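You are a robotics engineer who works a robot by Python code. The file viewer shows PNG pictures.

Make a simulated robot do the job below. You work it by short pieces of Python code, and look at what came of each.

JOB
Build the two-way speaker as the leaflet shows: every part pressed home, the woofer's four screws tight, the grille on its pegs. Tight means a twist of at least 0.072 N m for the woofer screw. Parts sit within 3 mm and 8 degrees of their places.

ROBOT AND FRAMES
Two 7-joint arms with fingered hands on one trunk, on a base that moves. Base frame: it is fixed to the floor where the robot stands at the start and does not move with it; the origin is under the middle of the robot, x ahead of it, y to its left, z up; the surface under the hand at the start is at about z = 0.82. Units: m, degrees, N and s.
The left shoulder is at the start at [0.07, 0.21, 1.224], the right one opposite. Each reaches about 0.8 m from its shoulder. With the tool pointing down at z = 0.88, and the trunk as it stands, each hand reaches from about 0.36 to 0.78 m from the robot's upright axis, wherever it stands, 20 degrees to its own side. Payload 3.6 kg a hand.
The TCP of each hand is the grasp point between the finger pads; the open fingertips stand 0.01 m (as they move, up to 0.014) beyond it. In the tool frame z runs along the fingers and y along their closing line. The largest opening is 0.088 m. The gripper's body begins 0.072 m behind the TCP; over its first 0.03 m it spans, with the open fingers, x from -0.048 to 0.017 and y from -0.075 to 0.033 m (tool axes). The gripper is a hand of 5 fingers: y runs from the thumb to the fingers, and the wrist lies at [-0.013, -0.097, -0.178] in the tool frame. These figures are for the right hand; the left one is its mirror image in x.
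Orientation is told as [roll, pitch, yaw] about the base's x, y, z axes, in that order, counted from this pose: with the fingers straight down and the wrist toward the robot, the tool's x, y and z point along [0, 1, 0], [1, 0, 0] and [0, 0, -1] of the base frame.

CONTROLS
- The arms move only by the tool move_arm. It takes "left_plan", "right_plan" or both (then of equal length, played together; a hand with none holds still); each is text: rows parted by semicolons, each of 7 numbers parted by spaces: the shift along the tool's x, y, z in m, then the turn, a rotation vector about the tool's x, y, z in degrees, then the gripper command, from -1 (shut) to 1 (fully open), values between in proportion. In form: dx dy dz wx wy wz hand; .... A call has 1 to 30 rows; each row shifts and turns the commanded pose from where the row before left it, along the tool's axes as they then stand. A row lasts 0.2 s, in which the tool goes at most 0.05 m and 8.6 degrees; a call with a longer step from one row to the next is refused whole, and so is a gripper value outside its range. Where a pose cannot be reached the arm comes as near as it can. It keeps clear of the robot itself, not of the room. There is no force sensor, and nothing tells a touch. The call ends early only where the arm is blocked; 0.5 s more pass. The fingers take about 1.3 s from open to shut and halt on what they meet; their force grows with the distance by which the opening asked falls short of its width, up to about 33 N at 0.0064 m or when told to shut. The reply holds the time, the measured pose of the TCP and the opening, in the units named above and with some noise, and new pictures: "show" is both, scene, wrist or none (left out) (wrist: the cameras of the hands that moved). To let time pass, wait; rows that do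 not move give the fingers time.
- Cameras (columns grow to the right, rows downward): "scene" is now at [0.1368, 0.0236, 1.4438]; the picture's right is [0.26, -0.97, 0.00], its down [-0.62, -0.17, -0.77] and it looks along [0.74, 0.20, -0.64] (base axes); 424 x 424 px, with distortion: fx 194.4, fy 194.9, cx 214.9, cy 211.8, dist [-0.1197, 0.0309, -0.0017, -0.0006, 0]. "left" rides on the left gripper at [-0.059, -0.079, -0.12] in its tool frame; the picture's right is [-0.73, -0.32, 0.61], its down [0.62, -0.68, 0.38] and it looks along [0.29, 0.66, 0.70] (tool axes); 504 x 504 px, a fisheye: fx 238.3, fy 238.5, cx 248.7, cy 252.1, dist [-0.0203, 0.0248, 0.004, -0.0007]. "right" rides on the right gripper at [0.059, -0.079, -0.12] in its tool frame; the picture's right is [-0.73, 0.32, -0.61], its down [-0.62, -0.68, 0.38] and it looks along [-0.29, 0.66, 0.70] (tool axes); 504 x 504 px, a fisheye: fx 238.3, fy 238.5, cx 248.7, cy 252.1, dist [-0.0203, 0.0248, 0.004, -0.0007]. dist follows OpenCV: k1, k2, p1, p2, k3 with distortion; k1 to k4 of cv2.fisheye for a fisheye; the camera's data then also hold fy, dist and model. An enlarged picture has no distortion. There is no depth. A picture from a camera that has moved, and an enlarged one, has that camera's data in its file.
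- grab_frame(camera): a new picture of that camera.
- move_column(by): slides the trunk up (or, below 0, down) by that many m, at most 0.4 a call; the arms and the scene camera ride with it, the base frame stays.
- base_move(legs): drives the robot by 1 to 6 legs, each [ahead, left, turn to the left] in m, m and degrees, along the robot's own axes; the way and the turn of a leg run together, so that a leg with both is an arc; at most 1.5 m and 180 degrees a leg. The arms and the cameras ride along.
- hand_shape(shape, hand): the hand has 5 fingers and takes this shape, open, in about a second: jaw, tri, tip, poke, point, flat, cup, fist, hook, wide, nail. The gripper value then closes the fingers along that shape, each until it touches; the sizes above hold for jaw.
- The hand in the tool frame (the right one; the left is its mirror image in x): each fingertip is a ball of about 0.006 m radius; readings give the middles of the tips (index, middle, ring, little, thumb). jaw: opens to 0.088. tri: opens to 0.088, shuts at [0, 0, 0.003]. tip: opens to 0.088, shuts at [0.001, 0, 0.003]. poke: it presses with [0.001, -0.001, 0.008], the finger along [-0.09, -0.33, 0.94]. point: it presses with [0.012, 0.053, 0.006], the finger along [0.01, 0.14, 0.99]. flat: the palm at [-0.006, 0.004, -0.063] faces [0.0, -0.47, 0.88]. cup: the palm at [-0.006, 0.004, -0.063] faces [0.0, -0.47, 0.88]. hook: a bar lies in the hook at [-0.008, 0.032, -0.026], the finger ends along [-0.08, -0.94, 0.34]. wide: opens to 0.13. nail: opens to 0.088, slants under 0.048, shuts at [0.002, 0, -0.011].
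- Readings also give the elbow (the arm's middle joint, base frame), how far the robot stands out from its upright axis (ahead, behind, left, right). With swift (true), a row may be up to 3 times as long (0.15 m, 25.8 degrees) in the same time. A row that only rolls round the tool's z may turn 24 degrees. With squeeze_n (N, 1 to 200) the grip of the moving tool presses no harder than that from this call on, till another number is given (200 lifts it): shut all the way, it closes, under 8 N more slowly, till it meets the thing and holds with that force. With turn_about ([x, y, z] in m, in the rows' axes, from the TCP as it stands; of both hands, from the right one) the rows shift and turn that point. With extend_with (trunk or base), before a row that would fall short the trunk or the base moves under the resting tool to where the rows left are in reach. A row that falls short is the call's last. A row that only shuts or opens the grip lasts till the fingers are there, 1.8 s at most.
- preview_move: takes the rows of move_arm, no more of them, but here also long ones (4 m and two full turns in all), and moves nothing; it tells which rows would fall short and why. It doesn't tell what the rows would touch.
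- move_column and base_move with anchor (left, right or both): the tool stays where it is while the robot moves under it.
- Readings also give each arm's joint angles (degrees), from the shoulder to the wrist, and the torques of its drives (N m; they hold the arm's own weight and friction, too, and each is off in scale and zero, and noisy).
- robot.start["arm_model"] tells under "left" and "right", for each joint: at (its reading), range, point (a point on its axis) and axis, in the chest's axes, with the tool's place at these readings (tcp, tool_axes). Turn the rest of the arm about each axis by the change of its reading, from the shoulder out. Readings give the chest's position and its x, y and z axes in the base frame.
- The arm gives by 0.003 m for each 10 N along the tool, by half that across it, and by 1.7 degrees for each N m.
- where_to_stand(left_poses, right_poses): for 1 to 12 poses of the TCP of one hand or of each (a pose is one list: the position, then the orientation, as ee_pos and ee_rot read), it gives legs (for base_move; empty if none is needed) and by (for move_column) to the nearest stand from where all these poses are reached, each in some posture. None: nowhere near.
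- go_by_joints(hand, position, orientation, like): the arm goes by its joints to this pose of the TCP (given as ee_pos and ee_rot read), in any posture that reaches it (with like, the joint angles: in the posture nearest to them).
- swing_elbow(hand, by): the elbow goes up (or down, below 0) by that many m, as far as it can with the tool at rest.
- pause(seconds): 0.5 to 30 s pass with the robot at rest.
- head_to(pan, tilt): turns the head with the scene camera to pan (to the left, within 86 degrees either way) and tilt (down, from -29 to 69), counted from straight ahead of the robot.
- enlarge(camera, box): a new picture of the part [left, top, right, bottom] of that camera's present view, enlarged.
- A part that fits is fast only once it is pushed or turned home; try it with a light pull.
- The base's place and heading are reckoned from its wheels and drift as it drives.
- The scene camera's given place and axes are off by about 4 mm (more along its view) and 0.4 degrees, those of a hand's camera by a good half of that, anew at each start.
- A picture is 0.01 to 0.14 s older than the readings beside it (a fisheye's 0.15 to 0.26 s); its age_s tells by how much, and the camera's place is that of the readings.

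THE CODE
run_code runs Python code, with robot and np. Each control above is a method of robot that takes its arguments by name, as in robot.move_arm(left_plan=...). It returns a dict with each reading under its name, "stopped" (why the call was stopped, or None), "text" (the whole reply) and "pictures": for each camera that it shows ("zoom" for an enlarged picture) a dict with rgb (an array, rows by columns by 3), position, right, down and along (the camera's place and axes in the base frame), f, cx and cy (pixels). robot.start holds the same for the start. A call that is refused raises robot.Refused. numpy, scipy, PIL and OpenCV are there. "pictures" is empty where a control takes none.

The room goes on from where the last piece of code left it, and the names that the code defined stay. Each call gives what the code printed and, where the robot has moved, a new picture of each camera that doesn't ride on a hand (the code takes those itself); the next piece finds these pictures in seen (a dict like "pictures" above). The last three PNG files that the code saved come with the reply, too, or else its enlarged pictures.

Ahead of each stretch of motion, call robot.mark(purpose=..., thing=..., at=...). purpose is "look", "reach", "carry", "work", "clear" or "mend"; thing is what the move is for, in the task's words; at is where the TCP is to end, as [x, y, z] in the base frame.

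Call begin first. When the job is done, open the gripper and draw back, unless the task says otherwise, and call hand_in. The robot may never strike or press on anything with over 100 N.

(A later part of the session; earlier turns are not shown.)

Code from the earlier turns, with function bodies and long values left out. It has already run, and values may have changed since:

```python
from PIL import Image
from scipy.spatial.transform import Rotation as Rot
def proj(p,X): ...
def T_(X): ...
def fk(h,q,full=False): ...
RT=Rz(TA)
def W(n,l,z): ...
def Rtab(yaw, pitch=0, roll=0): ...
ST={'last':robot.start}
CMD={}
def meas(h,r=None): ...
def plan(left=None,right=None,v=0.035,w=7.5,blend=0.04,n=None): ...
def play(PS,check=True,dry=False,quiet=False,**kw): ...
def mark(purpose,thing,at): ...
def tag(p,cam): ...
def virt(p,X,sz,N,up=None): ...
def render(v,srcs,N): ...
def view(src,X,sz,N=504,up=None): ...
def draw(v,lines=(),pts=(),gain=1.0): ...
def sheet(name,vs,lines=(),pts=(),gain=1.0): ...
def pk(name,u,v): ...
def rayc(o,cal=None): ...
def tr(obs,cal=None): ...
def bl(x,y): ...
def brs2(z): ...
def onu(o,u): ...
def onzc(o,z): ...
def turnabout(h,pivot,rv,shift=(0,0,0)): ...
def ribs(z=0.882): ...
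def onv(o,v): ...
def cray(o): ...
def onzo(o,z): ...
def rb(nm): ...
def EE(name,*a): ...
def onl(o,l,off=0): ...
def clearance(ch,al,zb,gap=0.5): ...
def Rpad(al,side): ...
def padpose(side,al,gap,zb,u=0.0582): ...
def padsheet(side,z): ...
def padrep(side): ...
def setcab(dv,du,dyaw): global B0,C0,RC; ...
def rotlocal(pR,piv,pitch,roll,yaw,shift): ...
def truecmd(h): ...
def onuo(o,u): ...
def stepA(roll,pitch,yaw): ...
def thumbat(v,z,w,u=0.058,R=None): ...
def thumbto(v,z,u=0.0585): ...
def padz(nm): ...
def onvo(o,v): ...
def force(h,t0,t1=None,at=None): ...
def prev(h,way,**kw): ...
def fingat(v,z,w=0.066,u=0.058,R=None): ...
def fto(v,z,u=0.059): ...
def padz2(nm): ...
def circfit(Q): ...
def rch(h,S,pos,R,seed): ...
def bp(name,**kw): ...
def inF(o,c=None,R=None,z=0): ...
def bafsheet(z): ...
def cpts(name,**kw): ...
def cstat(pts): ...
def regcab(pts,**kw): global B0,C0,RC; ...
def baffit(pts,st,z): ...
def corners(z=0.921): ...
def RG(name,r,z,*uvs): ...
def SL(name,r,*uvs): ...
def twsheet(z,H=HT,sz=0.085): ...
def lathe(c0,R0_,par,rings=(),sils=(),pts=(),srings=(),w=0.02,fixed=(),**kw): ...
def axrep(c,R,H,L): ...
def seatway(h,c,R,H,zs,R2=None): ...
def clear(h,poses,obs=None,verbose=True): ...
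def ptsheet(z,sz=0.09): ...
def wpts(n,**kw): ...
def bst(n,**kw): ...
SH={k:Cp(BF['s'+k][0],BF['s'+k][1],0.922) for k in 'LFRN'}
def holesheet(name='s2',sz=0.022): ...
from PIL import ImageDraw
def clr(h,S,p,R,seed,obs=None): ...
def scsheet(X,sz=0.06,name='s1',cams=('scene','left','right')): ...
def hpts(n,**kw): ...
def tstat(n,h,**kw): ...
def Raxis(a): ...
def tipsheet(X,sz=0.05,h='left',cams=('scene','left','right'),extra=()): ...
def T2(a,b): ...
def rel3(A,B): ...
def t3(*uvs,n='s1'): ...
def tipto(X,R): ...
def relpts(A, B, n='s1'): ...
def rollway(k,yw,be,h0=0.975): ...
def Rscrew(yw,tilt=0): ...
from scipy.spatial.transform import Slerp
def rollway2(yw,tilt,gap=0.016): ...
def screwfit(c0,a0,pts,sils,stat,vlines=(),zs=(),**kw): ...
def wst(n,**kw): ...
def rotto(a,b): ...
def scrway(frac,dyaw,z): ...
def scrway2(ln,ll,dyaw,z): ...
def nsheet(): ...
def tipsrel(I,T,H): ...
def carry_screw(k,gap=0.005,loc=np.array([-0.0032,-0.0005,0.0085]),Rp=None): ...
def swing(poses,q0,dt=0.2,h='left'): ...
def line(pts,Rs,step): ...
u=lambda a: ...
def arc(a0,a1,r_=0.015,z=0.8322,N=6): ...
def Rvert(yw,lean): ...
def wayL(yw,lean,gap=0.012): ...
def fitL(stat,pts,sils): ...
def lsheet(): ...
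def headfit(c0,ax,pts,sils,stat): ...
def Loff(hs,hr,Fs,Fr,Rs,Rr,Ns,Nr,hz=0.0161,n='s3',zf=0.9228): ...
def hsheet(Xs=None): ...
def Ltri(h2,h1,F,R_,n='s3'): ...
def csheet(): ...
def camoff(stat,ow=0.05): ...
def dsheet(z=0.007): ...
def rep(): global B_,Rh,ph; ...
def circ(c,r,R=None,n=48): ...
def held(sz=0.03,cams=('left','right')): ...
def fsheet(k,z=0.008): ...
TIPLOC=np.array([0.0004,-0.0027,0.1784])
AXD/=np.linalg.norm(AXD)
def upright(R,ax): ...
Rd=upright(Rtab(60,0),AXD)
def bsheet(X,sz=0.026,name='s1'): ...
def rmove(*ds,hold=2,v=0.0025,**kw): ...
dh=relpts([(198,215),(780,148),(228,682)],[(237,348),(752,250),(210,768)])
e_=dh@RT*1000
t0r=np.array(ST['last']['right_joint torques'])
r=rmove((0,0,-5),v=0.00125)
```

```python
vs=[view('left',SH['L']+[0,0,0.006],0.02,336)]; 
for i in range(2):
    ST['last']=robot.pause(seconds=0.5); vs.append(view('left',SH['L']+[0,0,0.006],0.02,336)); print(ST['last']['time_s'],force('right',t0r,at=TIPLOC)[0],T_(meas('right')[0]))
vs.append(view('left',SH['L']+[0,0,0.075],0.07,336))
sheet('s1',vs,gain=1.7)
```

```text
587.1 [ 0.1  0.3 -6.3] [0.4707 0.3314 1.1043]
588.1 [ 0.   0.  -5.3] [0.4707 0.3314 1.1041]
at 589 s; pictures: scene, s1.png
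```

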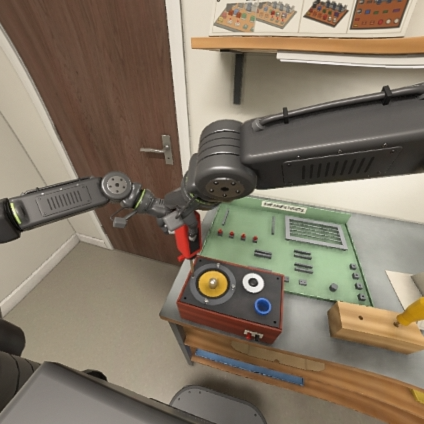

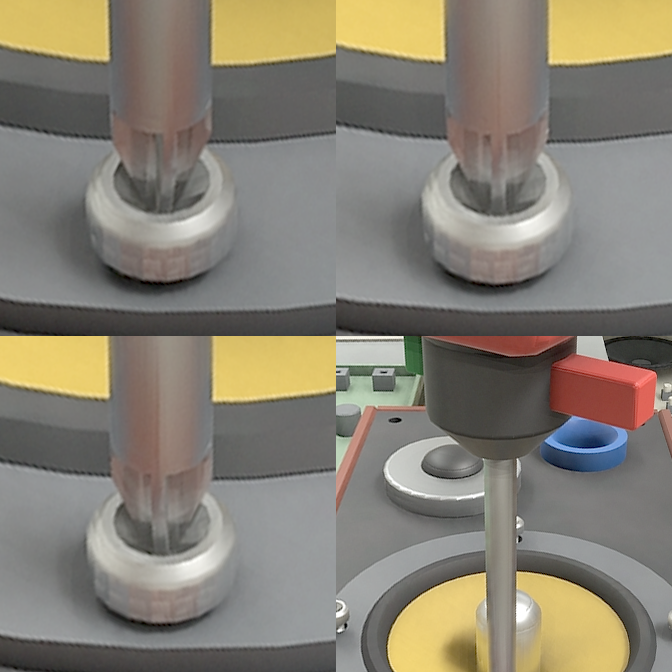

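```python
r=rmove((0,0,-7),v=0.0018,hold=5); print(r['time_s'],force('right',t0r,at=TIPLOC),r['right_fingertips'])
def watch(k,m=3,z=0.004):
    vs=[view('left',SH[k]+[0,0,z],0.02,336)]
    for i in range(m):
        r=ST['last']=robot.pause(seconds=0.5); vs.append(view('left',SH[k]+[0,0,z],0.02,336)); print(r['time_s'],force('right',t0r,at=TIPLOC),T_(meas('right')[0]),r['right_ee_rot'],r['right_joint torques'][-3:])
    sheet('s1',vs,gain=1.7)
watch('L')
```

```text
right T [0.47   0.3309 1.1015] err mm [-0.8 -0.1  7.2] deg [ 0.2 -0.1 -0. ] w 0.0241 q [ 129    8 -104  109   95  -44   48] elb [ 0.41 -0.04  1.35]
592.1 (array([ -0.8,  -1. , -11.4]), array([ 0.43, -0.  , -0.23, -0.05, -0.07, -0.06,  0.12])) [[0.0059, 0.02, 0.0042], [-0.0097, 0.0223, 0.0043], [-0.0255, 0.0241, 0.0007], [-0.0362, 0.014, -0.0102], [-0.0058, -0.0238, 0.0024]]
593.1 (array([  0.2,  -0.4, -13.4]), array([ 0.78,  0.04, -0.16,  0.45, -0.12, -0.04,  0.11])) [0.4698 0.3313 1.1016] [-2.3, -0.9, 75.2] [0.15, -0.56, -0.04]
594.1 (array([ -0.6,  -0.5, -10.2]), array([-0.11, -0.4 ,  0.11, -0.18, -0.08, -0.11,  0.11])) [0.471  0.3306 1.1004] [-2.5, -0.8, 75.1] [0.25, -0.34, 0.05]
595.1 (array([ -0.9,  -1.2, -11.5]), array([-0.01,  1.  , -0.61, -0.49, -0.2 , -0.23,  0.4 ])) [0.4707 0.331  1.1001] [-2.4, -0.8, 75.4] [0.31, -0.74, 0.32]
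at 596 s; pictures: scene, s1.png
```

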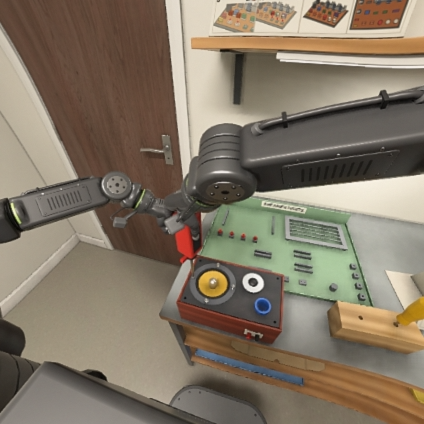

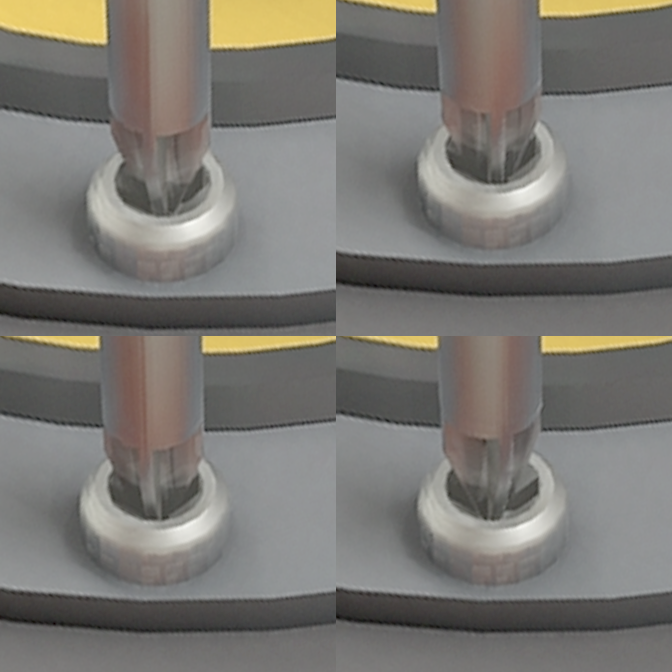

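```python
r=rmove((0,0,18),v=0.006); print(r['time_s'],force('right',t0r,at=TIPLOC),r['right_fingertips'])
pr,Rr=CMD['right']
sheet('s1',[view('left',SH['L']+[0,0,0.008],0.03),view('scene',SH['L']+[0,0,0.008],0.03),view('right',pr+Rr@np.array([0,0,0.03]),0.16),view('left',pr+Rr@np.array([0,0,0.09]),0.22)],gain=1.5)
```

```text
right T [0.471  0.3305 1.1149] err mm [ 0.2 -0.6  2.6] deg [ 0.1  0.1 -0.1] w 0.025 q [ 130    8 -103  108   99  -45   45] elb [ 0.4  -0.05  1.35]
599.4 (array([-0. ,  0.4, -0.6]), array([-0.23,  0.61, -0.13, -0.03, -0.02, -0.01,  0.05])) [[0.003, 0.0233, 0.0033], [-0.0086, 0.0225, 0.0038], [-0.0238, 0.0245, 0.0005], [-0.0362, 0.014, -0.0102], [-0.0034, -0.0249, 0.0016]]
at 599 s; pictures: scene, s1.png
```

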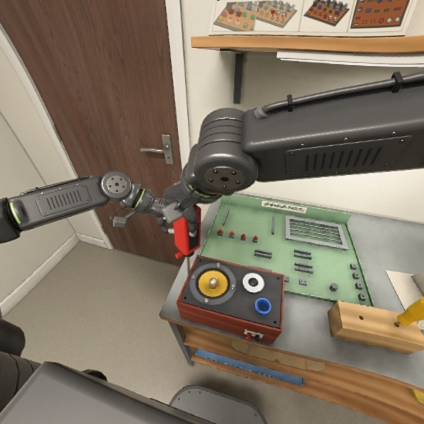

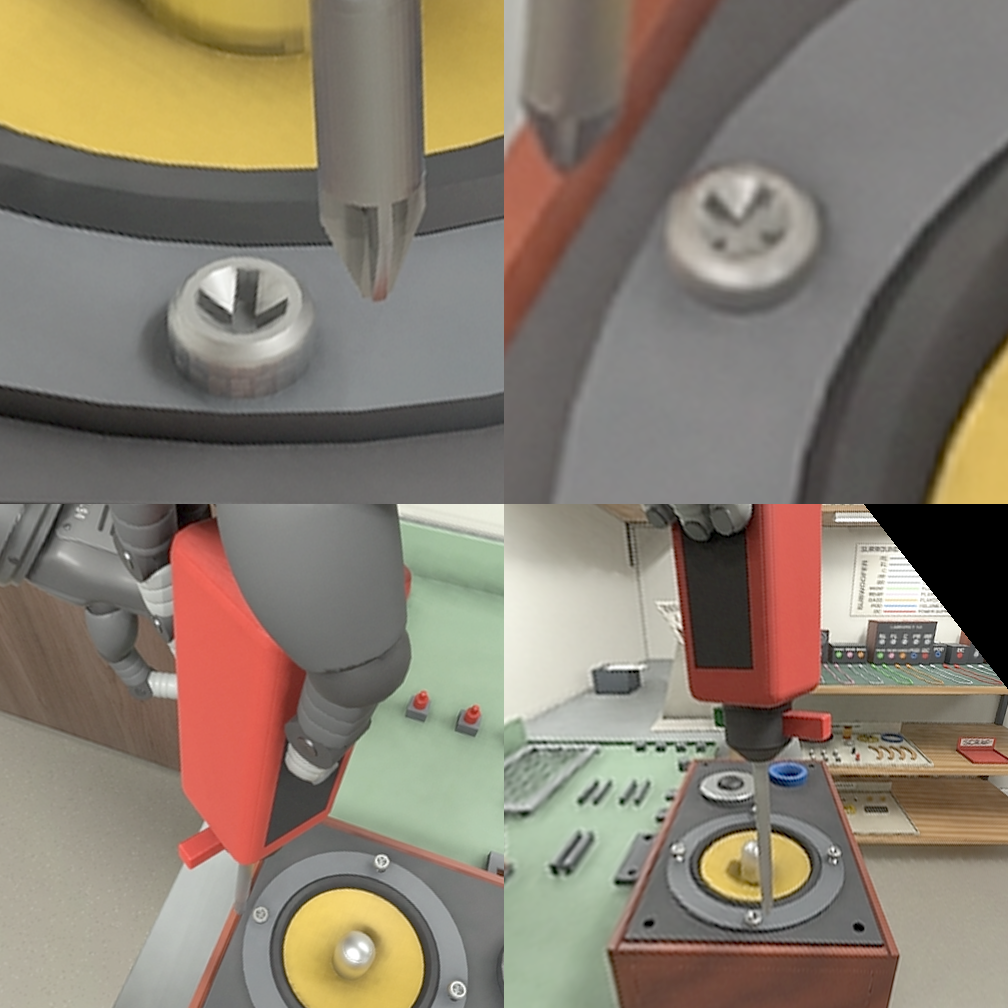

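```python
Xtip=t3((378,299),(565,168))
sheet('s2',[view('left',Xtip+[0,0,0.033],0.085),view('scene',Xtip+[0,0,0.03],0.07),view('right',Xtip+[0,0,0.02],0.05),view('scene',pr,0.11)],gain=1.5)
```

```text
[0.4683 0.3353 0.9352] [0.7 0.7]
at 599 s; pictures: s2.png
```

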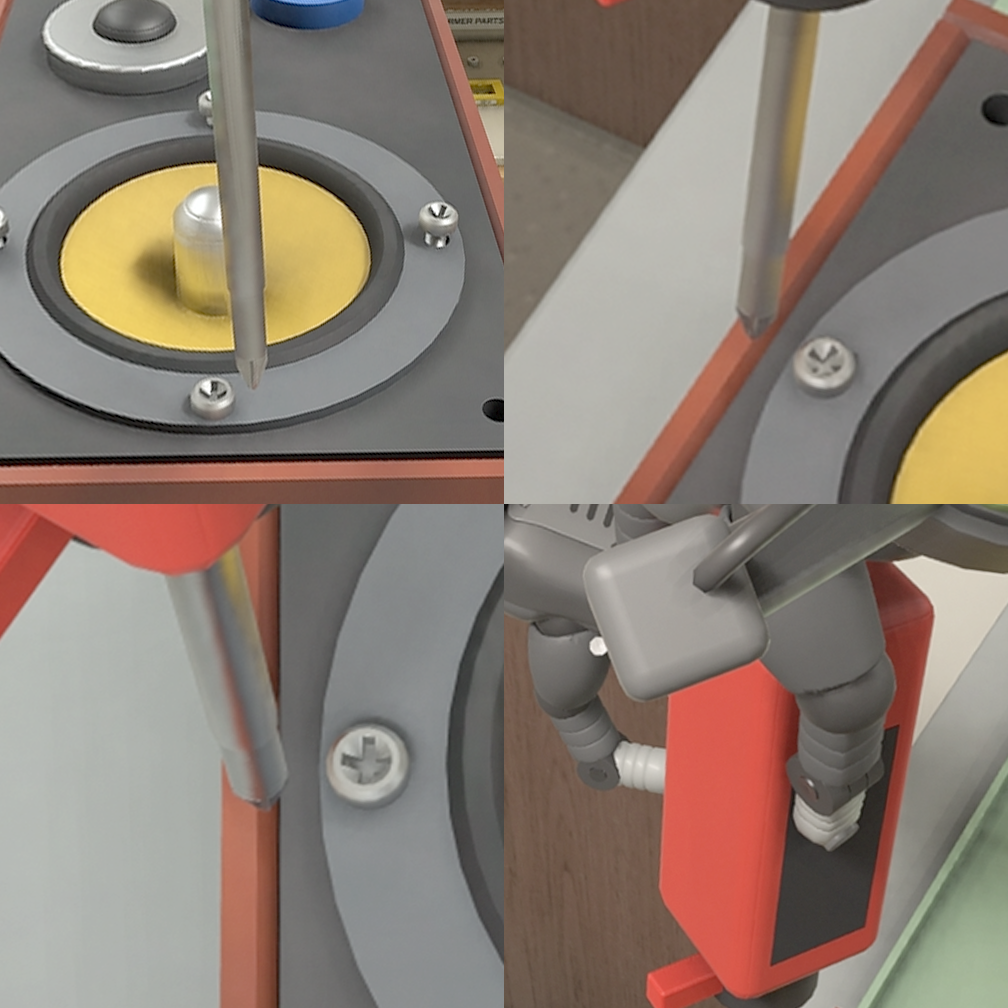

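```python
def bitfit(tips,lines,n='s2'):
    global TIPLOC,AXD
    Xtip,e_=tr([pk(n,*u_) for u_ in tips]); ms=[]
    for a,b in lines:
        c1,d1=rayc(pk(n,*a)); c2_,d2=rayc(pk(n,*b)); m_=np.cross(d1,d2); ms.append(m_/np.linalg.norm(m_))
    axd=np.linalg.svd(np.array(ms))[2][-1]; axd*=np.sign(axd[2]); pr,Rr=CMD['right']
    TIPLOC=(Xtip-pr)@Rr; AXD=-axd@Rr
    print('tip',T_(Xtip),e_,'axis',(axd@RT).round(3),'TIPLOC',TIPLOC.round(4),'AXD',AXD.round(3),'body centre at TCP level',(TIPLOC-AXD*TIPLOC[2]/AXD[2]).round(4))
bitfit([(252,388),(753,338)],[((248,300),(229,20)),((764,250),(793,20)),((247,735),(205,580))])
```

```text
tip [0.4684 0.3352 0.9351] [0.4 0.4] axis [ 0.05  -0.051  0.997] TIPLOC [0.0111 0.0006 0.1769] AXD [0.108 0.01  0.994] body centre at TCP level [-0.0082 -0.0011  0.    ]
at 599 s; pictures: none, as the robot has not moved
```

```python
def tobit(k,via,dn=0,dl=0,hz=0.0135):
    global Rd
    Rd=upright(Rtab(60,0),AXD); Xe=SH[k]+W(dn,dl,hz)
    way=[(tipto(X_,Rd),Rd,None) for X_ in via]+[(tipto(Xe+[0,0,0.012],Rd),Rd,None),(tipto(Xe,Rd),Rd,None)]
    PS=plan(right=way,blend=0.012,v=0.025); PS['right']+=[PS['right'][-1]]*2
    print([T_(q_[0]+q_[1]@TIPLOC).round(3).tolist() for q_ in PS['right']])
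    mark('carry','power driver',PS['right'][-1][0]); r=play(PS); bsheet(SH[k]+[0,0,0.010]); return r
r=tobit('R',[W(0.462,0.32,0.956),W(0.462,0.255,0.956)],0.0008,0)
```

```text
[[0.467, 0.331, 0.941], [0.462, 0.315, 0.955], [0.462, 0.293, 0.956], [0.462, 0.272, 0.956], [0.464, 0.251, 0.955], [0.471, 0.231, 0.95], [0.475, 0.221, 0.941], [0.475, 0.221, 0.936], [0.475, 0.221, 0.936], [0.475, 0.221, 0.936]]
right T [0.4694 0.2259 1.1137] err mm [0.5 0.1 1.2] deg [ 0.2  0.2 -0.2] w 0.0244 q [ 133   26 -105  124   97  -47   40] elb [ 0.38 -0.14  1.36]
at 602 s; pictures: scene, s1.png
```

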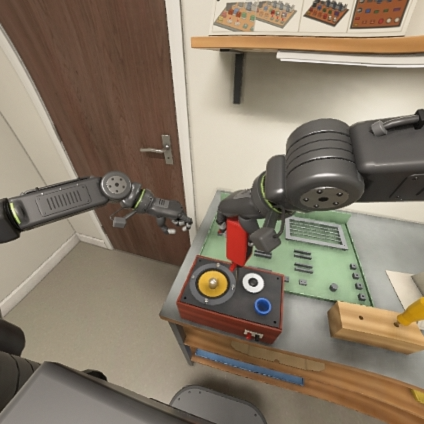

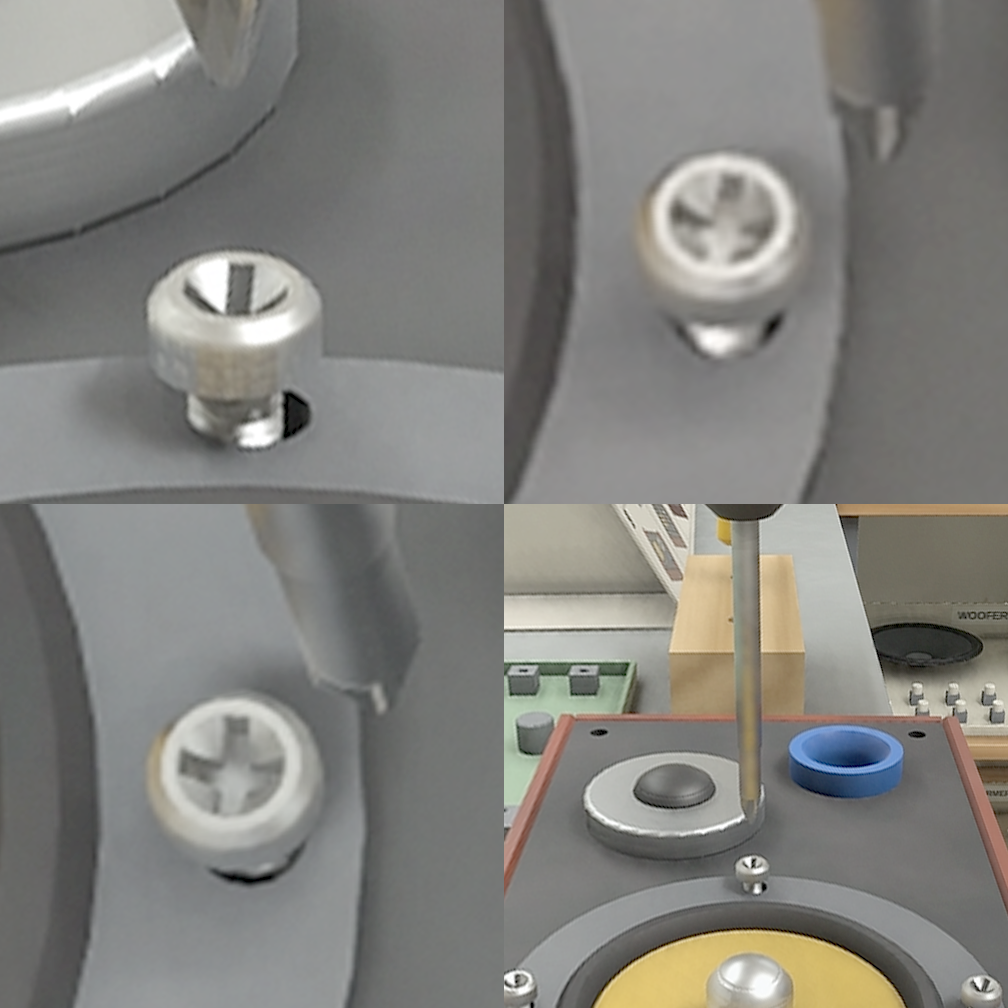

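```python
d_=relpts([(228,86),(885,160),(374,710)],[(236,286),(722,213),(231,765)])
print(r['right_fingertips']); Xtip=t3((228,86),(885,160),(374,710))
sheet('s2',[view('left',Xtip+[0,0,0.033],0.085),view('scene',Xtip+[0,0,0.03],0.07),view('right',Xtip+[0,0,0.02],0.05),view('scene',CMD['right'][0],0.11)],gain=1.5)
```

```text
rel (n,l,z) mm [ 0.22 -8.19  7.11] res 0.2 ref [0.4748 0.2209 0.9297]
[[0.0063, 0.021, 0.0046], [-0.008, 0.0233, 0.0046], [-0.0243, 0.0271, 0.0008], [-0.0362, 0.014, -0.0102], [-0.0081, -0.0249, 0.0021]]
[0.4751 0.2127 0.9368] [0.5 0.7 1. ]
at 602 s; pictures: s2.png
```

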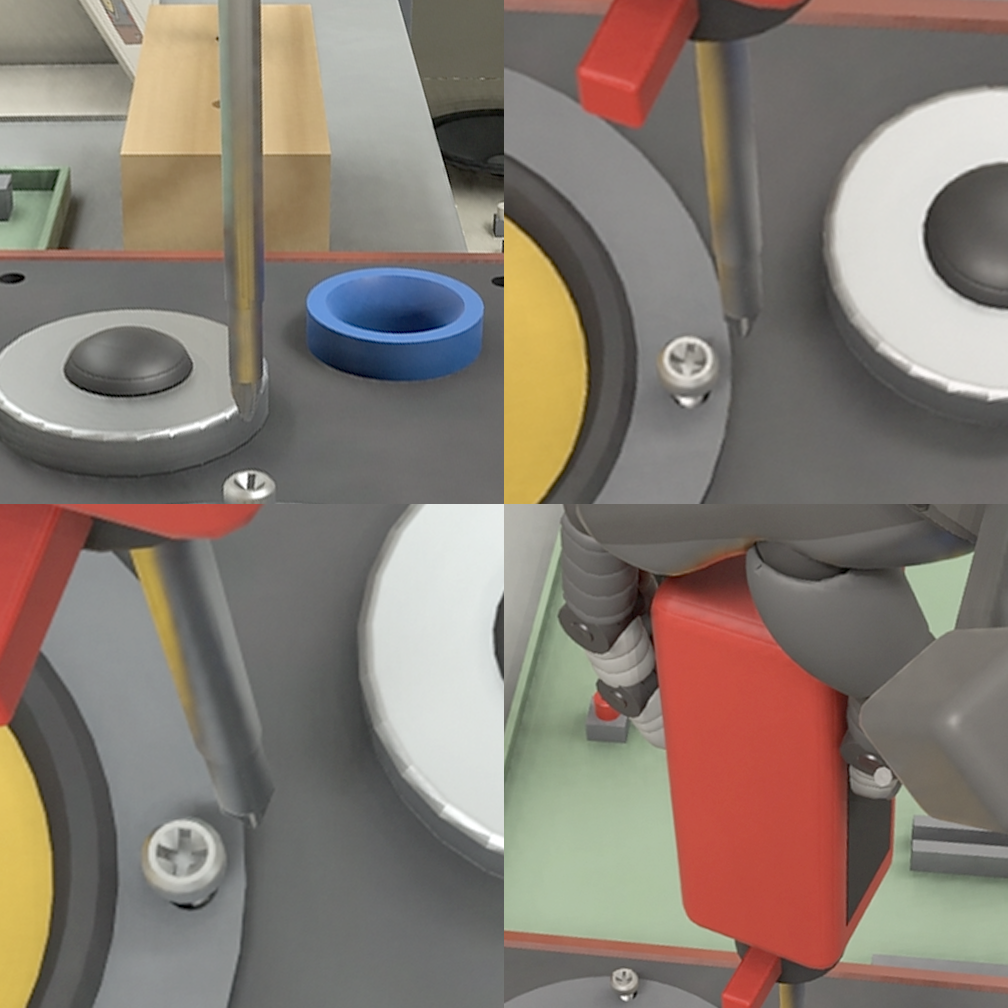

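```python
r=rmove((0,6,0),v=0.002,hold=3,squeeze_n=28); print(r['right_fingertips'])
bsheet(SH['R']+[0,0,0.011],0.032)
Xtip=CMD['right'][0]+CMD['right'][1]@TIPLOC+W(0,-0.006,0)
sheet('s2',[view('left',Xtip+[0,0,0.033],0.085),view('scene',Xtip+[0,0,0.03],0.07),view('right',Xtip+[0,0,0.02],0.05),view('right',CMD['right'][0],0.11)],gain=1.5)
```

```text
right T [0.4692 0.2307 1.1141] err mm [ 0.4 -1.2  1.6] deg [ 0.2  0.2 -0.2] w 0.0244 q [ 133   25 -105  123   97  -47   41] elb [ 0.38 -0.14  1.36]
[[0.007, 0.0212, 0.0034], [-0.008, 0.0233, 0.0046], [-0.0247, 0.0257, 0.0011], [-0.0362, 0.014, -0.0102], [-0.0059, -0.025, 0.0022]]
at 603 s; pictures: scene, s1.png, s2.png
```

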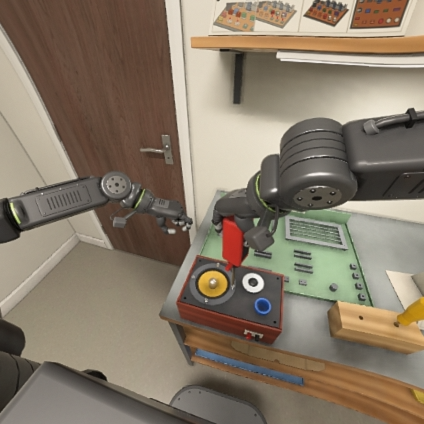

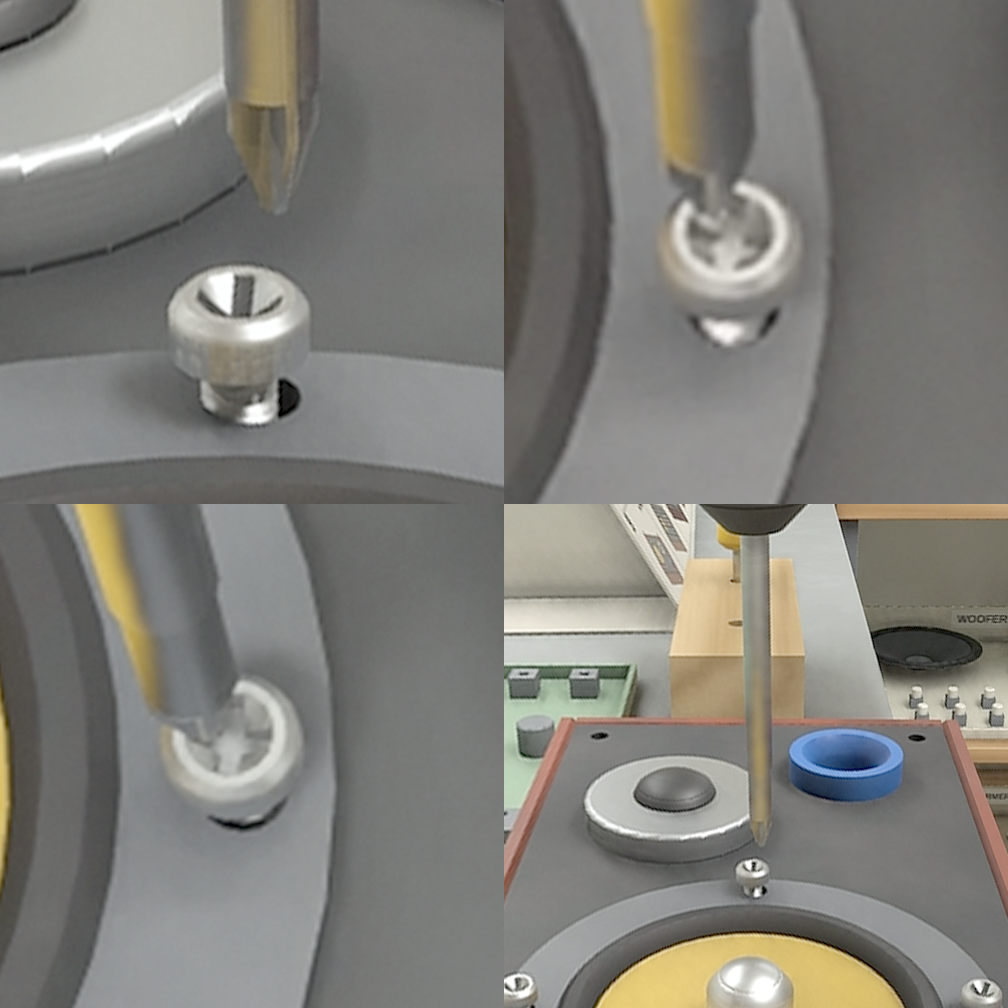

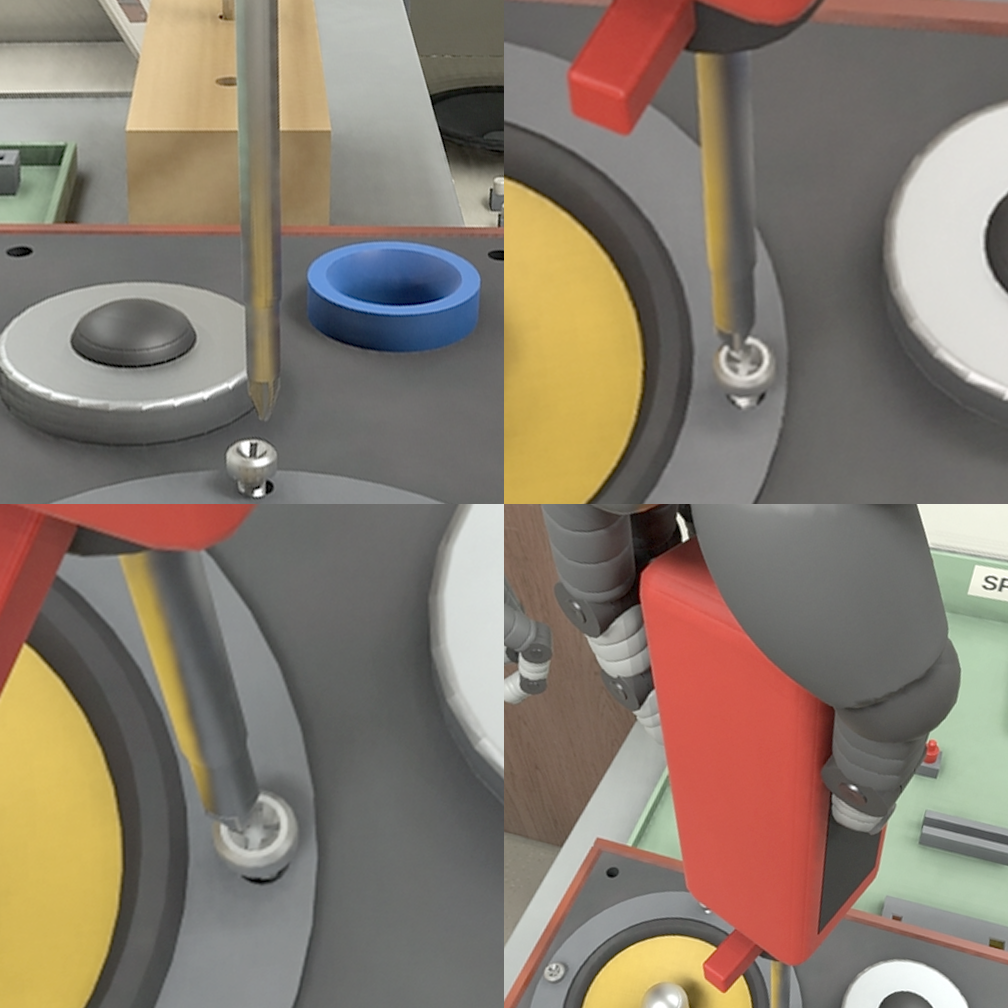

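```python
d_=relpts([(277,212),(713,230),(208,738)],[(240,293),(730,232),(228,731)])
bitfit([(263,418),(737,356),(237,838)],[((262,300),(258,20)),((733,270),(723,60)),((218,760),(162,560))])
def seatbit(d_,zend=0.5,**kw):
    global Rd
    pr,Rr=CMD['right']; Rd=upright(Rr,AXD); Xt=pr+Rr@TIPLOC; e=-d_+[0,0,zend/1000]
    rows=[(tipto(Xt+e*[f_,f_,g_],Rm),Rm,-1) for f_,g_,Rm in ((0.5,0.2,Slerp([0,1],Rot.from_matrix([Rr,Rd]))(0.5).as_matrix()),(1,0.5,Rd),(1,0.8,Rd),(1,1,Rd),(1,1,Rd),(1,1,Rd))]
    return play({'right':rows},**kw)
r=seatbit(d_,1.0); print(r['right_fingertips']); bsheet(SH['R']+[0,0,0.009])
```

```text
rel (n,l,z) mm [-2.72  0.76  6.12] res 0.5 ref [0.4755 0.2211 0.9299]
tip [0.4726 0.222  0.9364] [0.6 1.1 1. ] axis [0.016 0.023 1.   ] TIPLOC [ 0.0109 -0.005   0.1761] AXD [ 0.11  -0.019  0.994] body centre at TCP level [-0.0086 -0.0017  0.    ]
right T [0.4686 0.2275 1.1081] err mm [-0.1  0.5  0.6] deg [ 0.3  0.2 -0.3] w 0.0244 q [ 133   26 -106  125   93  -45   44] elb [ 0.38 -0.14  1.35]
[[0.007, 0.0212, 0.0034], [-0.008, 0.0233, 0.0046], [-0.0247, 0.0257, 0.0011], [-0.0362, 0.014, -0.0102], [-0.0059, -0.025, 0.0022]]
at 604 s; pictures: scene, s1.png
```

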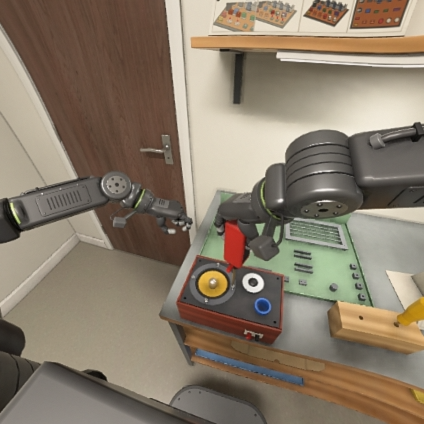

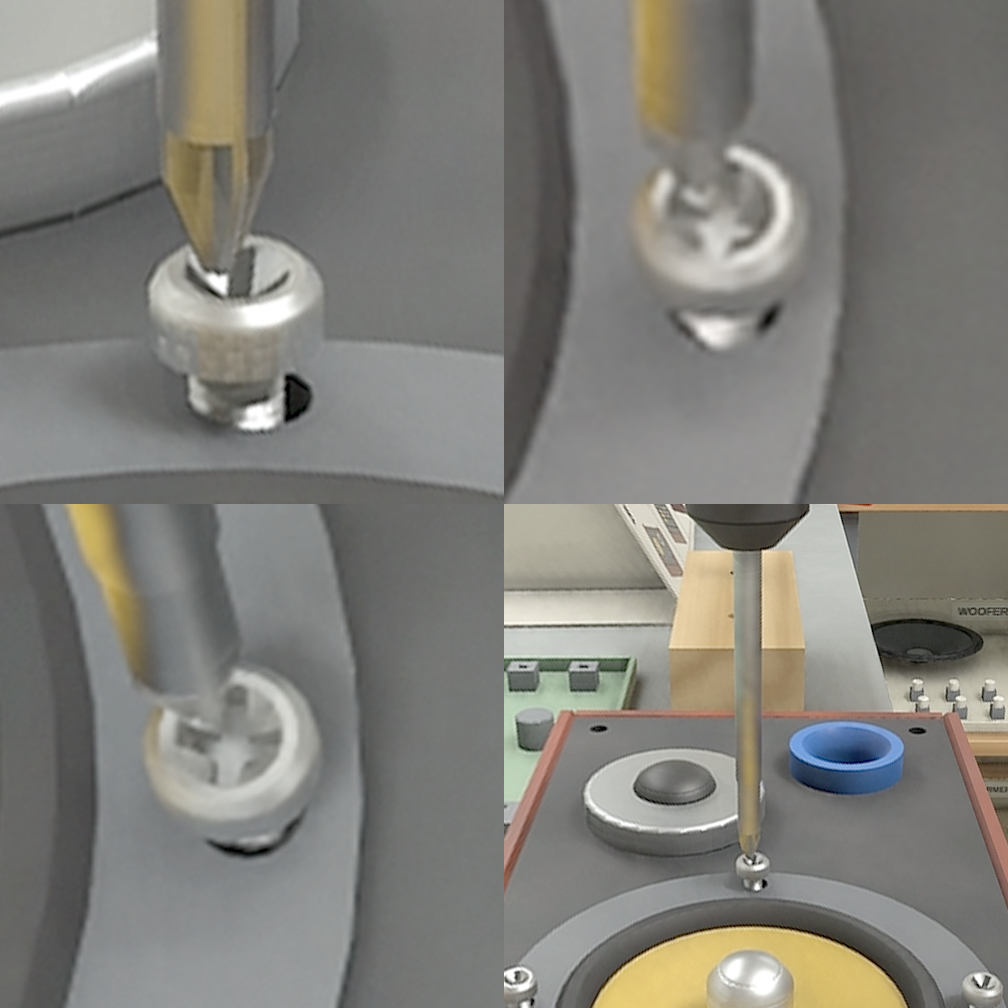

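```python
def wrench(t0,r=None):
    r=r or ST['last']; q=np.array(r['right_joint angles']); pp,RR,pts,axs=fk('right',q,True); t1=np.array(r['right_joint torques'])
    J=np.c_[np.cross(axs,pp+RR@TIPLOC-pts),axs[:,2]]; w=np.array([1/1.2,1/1.2,1/.8,1/.8,1/.25,1/.25,1/.15])
    return np.linalg.lstsq(J*w[:,None],(t1-t0)*w,rcond=None)[0]
def rrows(ds):
    p,R=CMD['right']; return play({'right':[(p+W(*(np.array(d,float)/1000)),R,-1) for d in ds]},check=False,quiet=True)
def snap(box): return tag(robot.enlarge(camera='left',box=box)['pictures']['zoom'],'left')
def lbox(X,s=16):
    p=tag(robot.grab_frame(camera='left')['pictures']['left'],'left'); u_=proj(p,X); return [int(u_[0]-s),int(u_[1]-s),int(u_[0]+s),int(u_[1]+s)]
def showlog(k,LOG):
    im=Image.new('RGB',(250*5,250*((len(LOG)+4)//5)))
    for i,(t_,w_,z_,s_) in enumerate(LOG):
        print(t_,w_.round(2),z_)
        v=virt(s_,SH[k]+[0,0,0.006],0.02,250,None); a=draw(render(v,[s_],250),[],[],1.7); ImageDraw.Draw(a).text((4,4),'%.1f'%t_,fill=(255,0,0)); im.paste(a,((i%5)*250,(i//5)*250))
    im.save('s2.png')
def drivescrew(k,dn,dl,gap,travel,pre=5.0,steps=4,extra=1):
    global t0r
    box=lbox(SH[k]+[0,0,0.006],32); t0r=np.array(ST['last']['right_joint torques']); LOG=[]
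    mark('work','woofer screw',CMD['right'][0]-[0,0,(gap+2.3+travel+pre)/1000])
    s_=gap+2.3
    r=rrows([(dn,dl,-gap*0.6),(dn,dl,-s_),(dn,dl,-s_-pre*0.4),(dn,dl,-s_-pre*0.8),(dn,dl,-s_-pre),(dn,dl,-s_-pre-0.2)])
    LOG.append((r['time_s'],wrench(t0r),r['right_ee_pos'][2],snap(box)))
    for i in range(steps):
        r=rrows([(0,0,-travel/steps*f_) for f_ in (0.5,1)]); LOG.append((r['time_s'],wrench(t0r),r['right_ee_pos'][2],snap(box)))
    for i in range(extra):
        r=ST['last']=robot.pause(seconds=0.5); LOG.append((r['time_s'],wrench(t0r),r['right_ee_pos'][2],snap(box)))
    r=rrows([(0,0,2.5),(0,0,pre),(0,0,pre),(0,0,pre)]); LOG.append((r['time_s'],wrench(t0r),r['right_ee_pos'][2],snap(box)))
    print(r['right_fingertips']); showlog(k,LOG); return LOG
LOG=drivescrew('R',-0.9,-1.1,0.7,4.3)
```

```text
[[0.0063, 0.022, 0.0045], [-0.0082, 0.0232, 0.004], [-0.0236, 0.026, 0.0009], [-0.0362, 0.014, -0.0102], [-0.0071, -0.0248, 0.0023]]
605.4 [ 0.2  -0.5  -7.21 -0.06] 1.1039
606.2 [  0.64   0.1  -10.51  -0.03] 1.1034
607.0 [  0.82   0.36 -11.08  -0.04] 1.1048
607.8 [  0.35  -0.2  -10.68  -0.01] 1.1021
608.7 [  0.92  -0.02 -12.84  -0.05] 1.1014
609.5 [  0.65   0.28 -11.6   -0.1 ] 1.1004
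610.7 [ 0.02  0.03  3.1  -0.06] 1.1021
at 611 s; pictures: scene, s2.png
```

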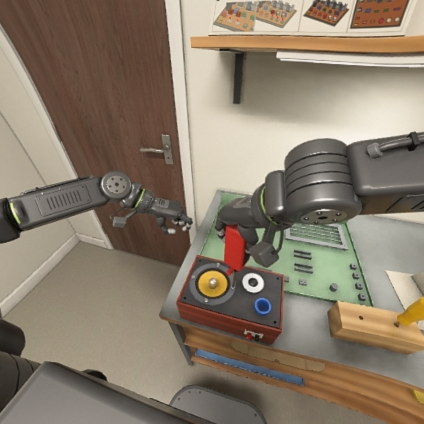

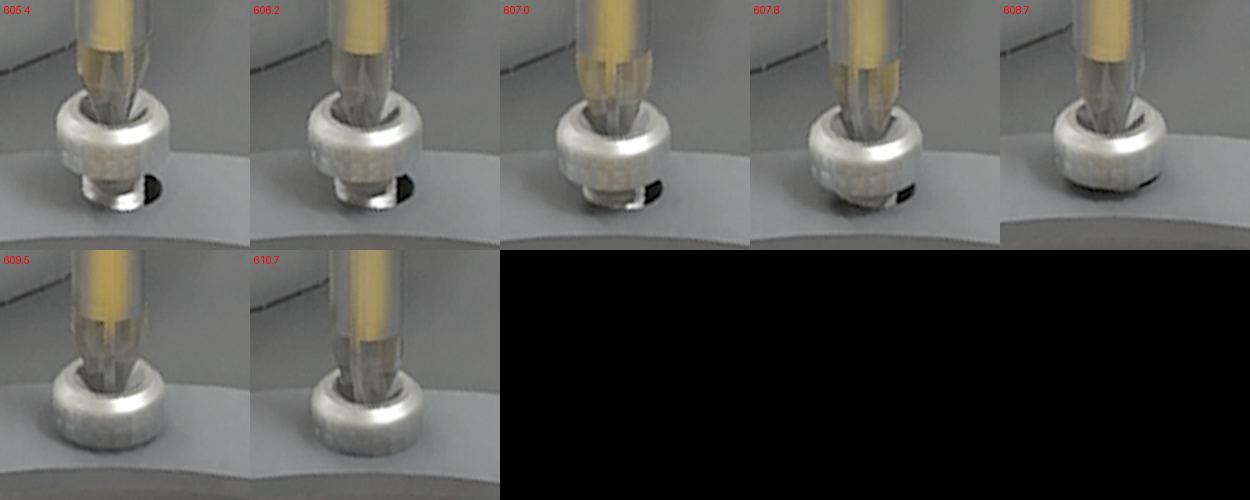

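```python
def tighten(k,pre=6.0,m=2):
    box=lbox(SH[k]+[0,0,0.006],32); LOG=[]
    r=rrows([(0,0,-pre*0.5),(0,0,-pre),(0,0,-pre),(0,0,-pre)]); LOG.append((r['time_s'],wrench(t0r),r['right_ee_pos'][2],snap(box)))
    for i in range(m):
        r=ST['last']=robot.pause(seconds=0.5); LOG.append((r['time_s'],wrench(t0r),r['right_ee_pos'][2],snap(box)))
    r=rrows([(0,0,pre/2),(0,0,pre),(0,0,pre),(0,0,pre)]); LOG.append((r['time_s'],wrench(t0r),r['right_ee_pos'][2],snap(box)))
    print(r['right_fingertips']); showlog(k,LOG); return LOG
LOG=tighten('R')
```

```text
[[0.0079, 0.0206, 0.0043], [-0.0085, 0.0227, 0.0039], [-0.0238, 0.0274, 0.0014], [-0.0362, 0.014, -0.0102], [-0.0035, -0.0248, 0.0023]]
611.6 [ 0.24 -0.49 -9.77 -0.02] 1.0995
612.4 [  0.05  -1.4  -10.22  -0.32] 1.099
613.2 [ 0.51  0.09 -9.49 -0.34] 1.0987
614.3 [ 0.16  0.43  3.16 -0.03] 1.1
at 614 s; pictures: scene, s2.png
```

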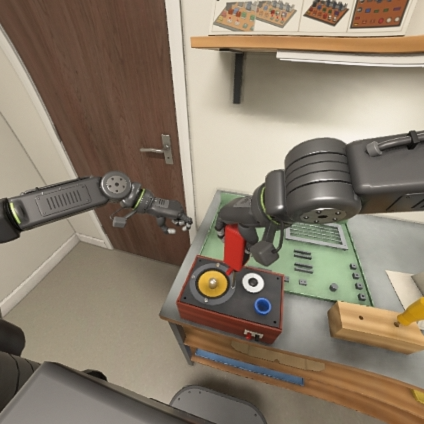

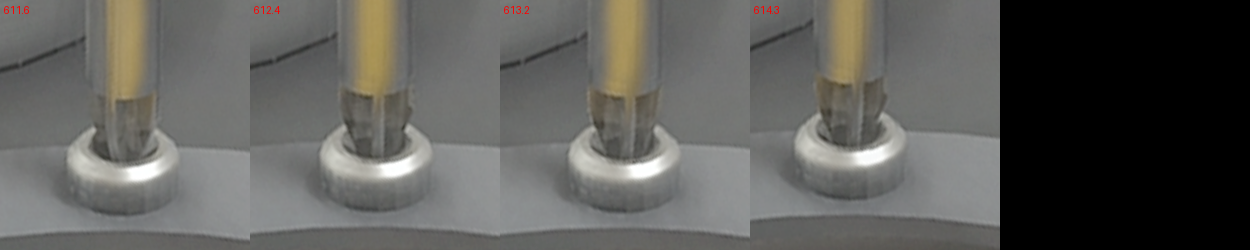

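```python
def tobit(k,via,dn=0,dl=0,hz=0.0135):
    global Rd
    pr,Rr=CMD['right']; Rd=Rr; Xe=SH[k]+W(dn,dl,hz)
    way=[(pr+[0,0,0.014],Rr,None)]+[(tipto(X_,Rd),Rd,None) for X_ in via]+[(tipto(Xe+[0,0,0.007],Rd),Rd,None),(tipto(Xe,Rd),Rd,None)]
    PS=plan(right=way,blend=0.008,v=0.016); PS['right']+=[PS['right'][-1]]*2
    print([T_(q_[0]+q_[1]@TIPLOC).round(3).tolist() for q_ in PS['right']])
    mark('carry','power driver',PS['right'][-1][0]); r=play(PS); bsheet(SH[k]+[0,0,0.011],0.032)
    Xtip=Xe; sheet('s2',[view('left',Xtip+[0,0,0.033],0.085),view('scene',Xtip+[0,0,0.03],0.07),view('right',Xtip+[0,0,0.02],0.05),view('right',CMD['right'][0],0.11)],gain=1.5); return r
r=tobit('N',[],0,0); print(r['right_fingertips'])
```

```text
[[0.474, 0.22, 0.929], [0.469, 0.226, 0.938], [0.459, 0.236, 0.939], [0.449, 0.247, 0.94], [0.439, 0.257, 0.941], [0.428, 0.267, 0.942], [0.422, 0.274, 0.939], [0.422, 0.274, 0.936], [0.422, 0.274, 0.936], [0.422, 0.274, 0.936]]
right T [0.4159 0.2802 1.1137] err mm [0.6 0.2 1.9] deg [ 0.1  0.2 -0.3] w 0.0241 q [ 138   15 -102  126   92  -46   58] elb [ 0.37 -0.08  1.38]
[[0.0064, 0.0206, 0.0043], [-0.0085, 0.0227, 0.0039], [-0.0229, 0.026, 0.0005], [-0.0362, 0.014, -0.0102], [-0.0057, -0.0248, 0.0019]]
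at 616 s; pictures: scene, s1.png, s2.png
```

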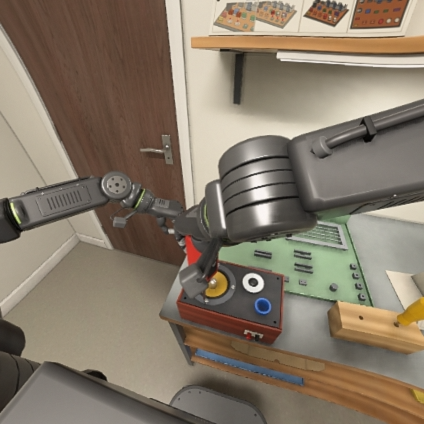

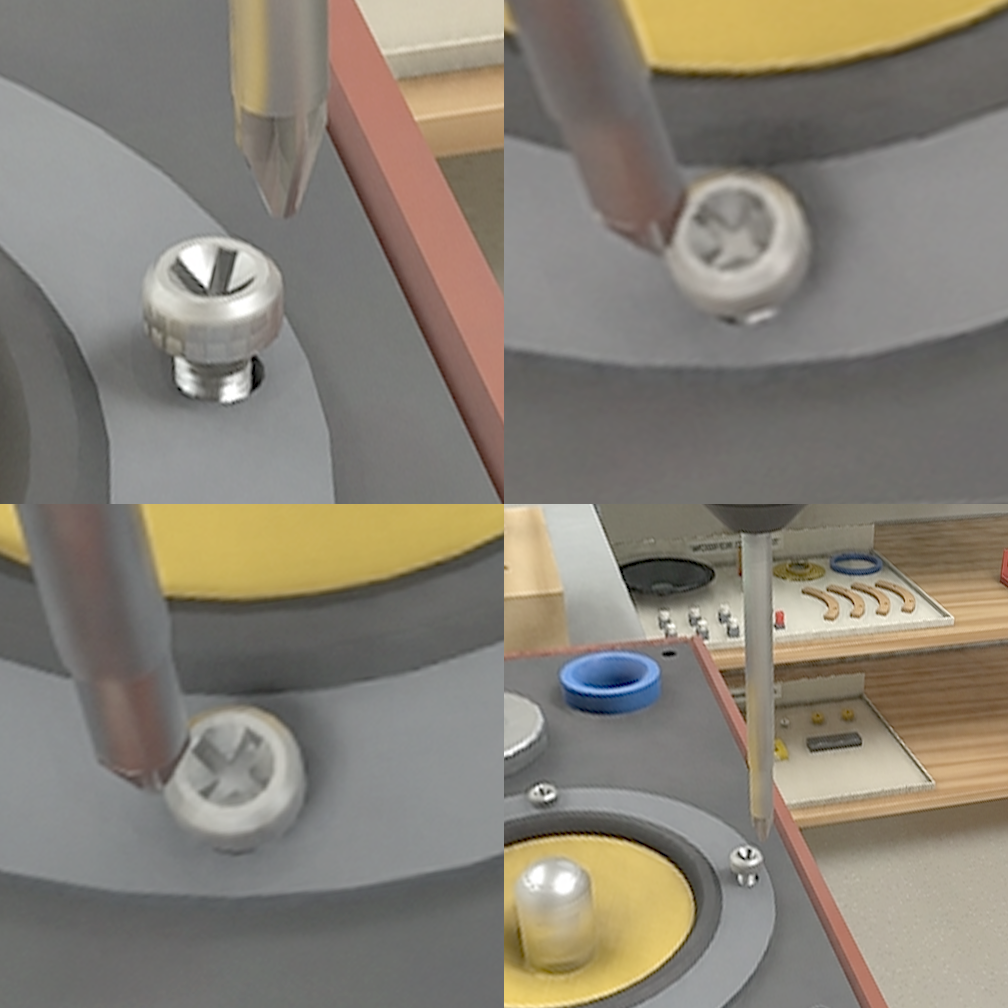

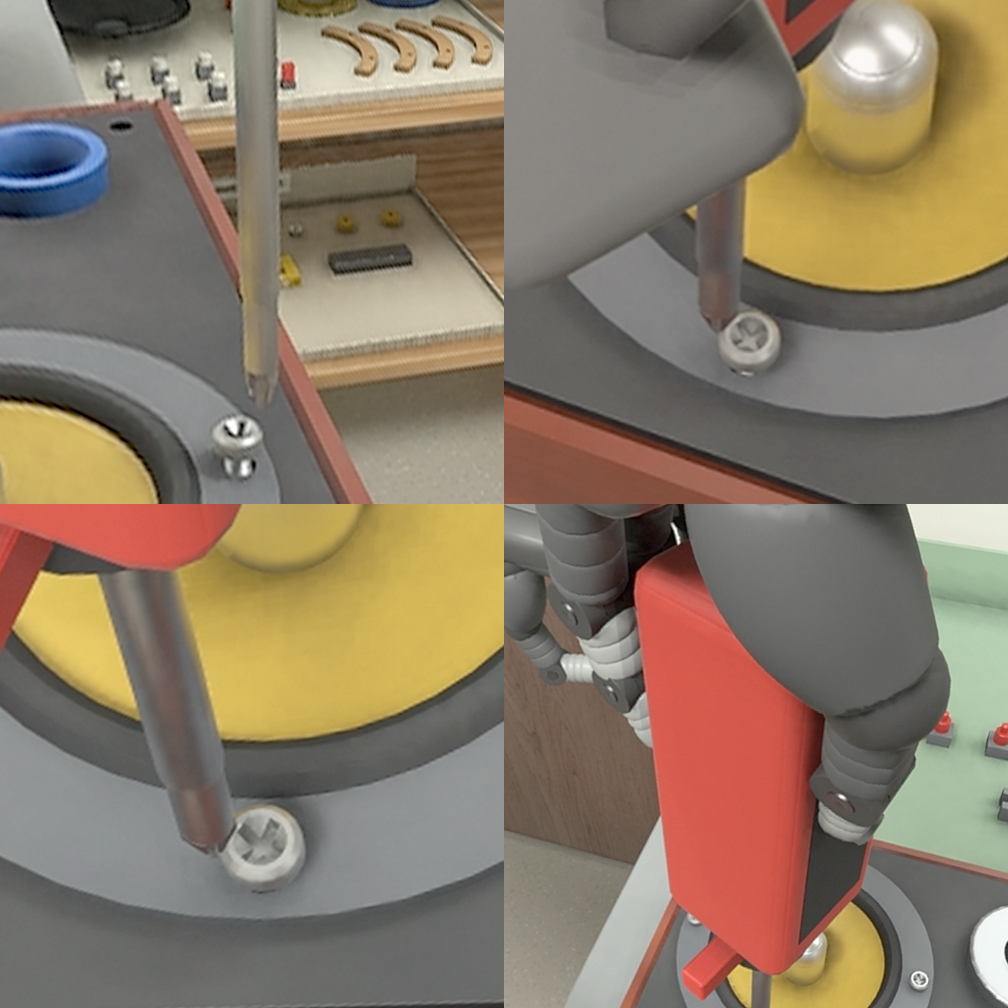

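```python
d_=relpts([(286,216),(655,250),(152,789)],[(213,269),(732,228),(232,766)])
bitfit([(262,408),(717,330),(212,853)],[((261,300),(256,20)),((719,290),(723,195)),((192,780),(141,580))])
r=seatbit(d_,1.0); bsheet(SH['N']+[0,0,0.008])
```

```text
rel (n,l,z) mm [-3.77  4.15  6.31] res 0.3 ref [0.4225 0.2739 0.9306]
tip [0.4188 0.278  0.9373] [1.9 0.8 1.9] axis [ 0.015 -0.021  1.   ] TIPLOC [ 0.0152 -0.0032  0.1738] AXD [ 0.133 -0.008  0.991] body centre at TCP level [-0.0081 -0.0018  0.    ]
right T [0.4174 0.2804 1.1087] err mm [0.9 1.  2.4] deg [ 0.2 -0.1 -0.2] w 0.0242 q [ 138   14 -102  126   91  -46   59] elb [ 0.37 -0.08  1.38]
at 618 s; pictures: scene, s1.png
```

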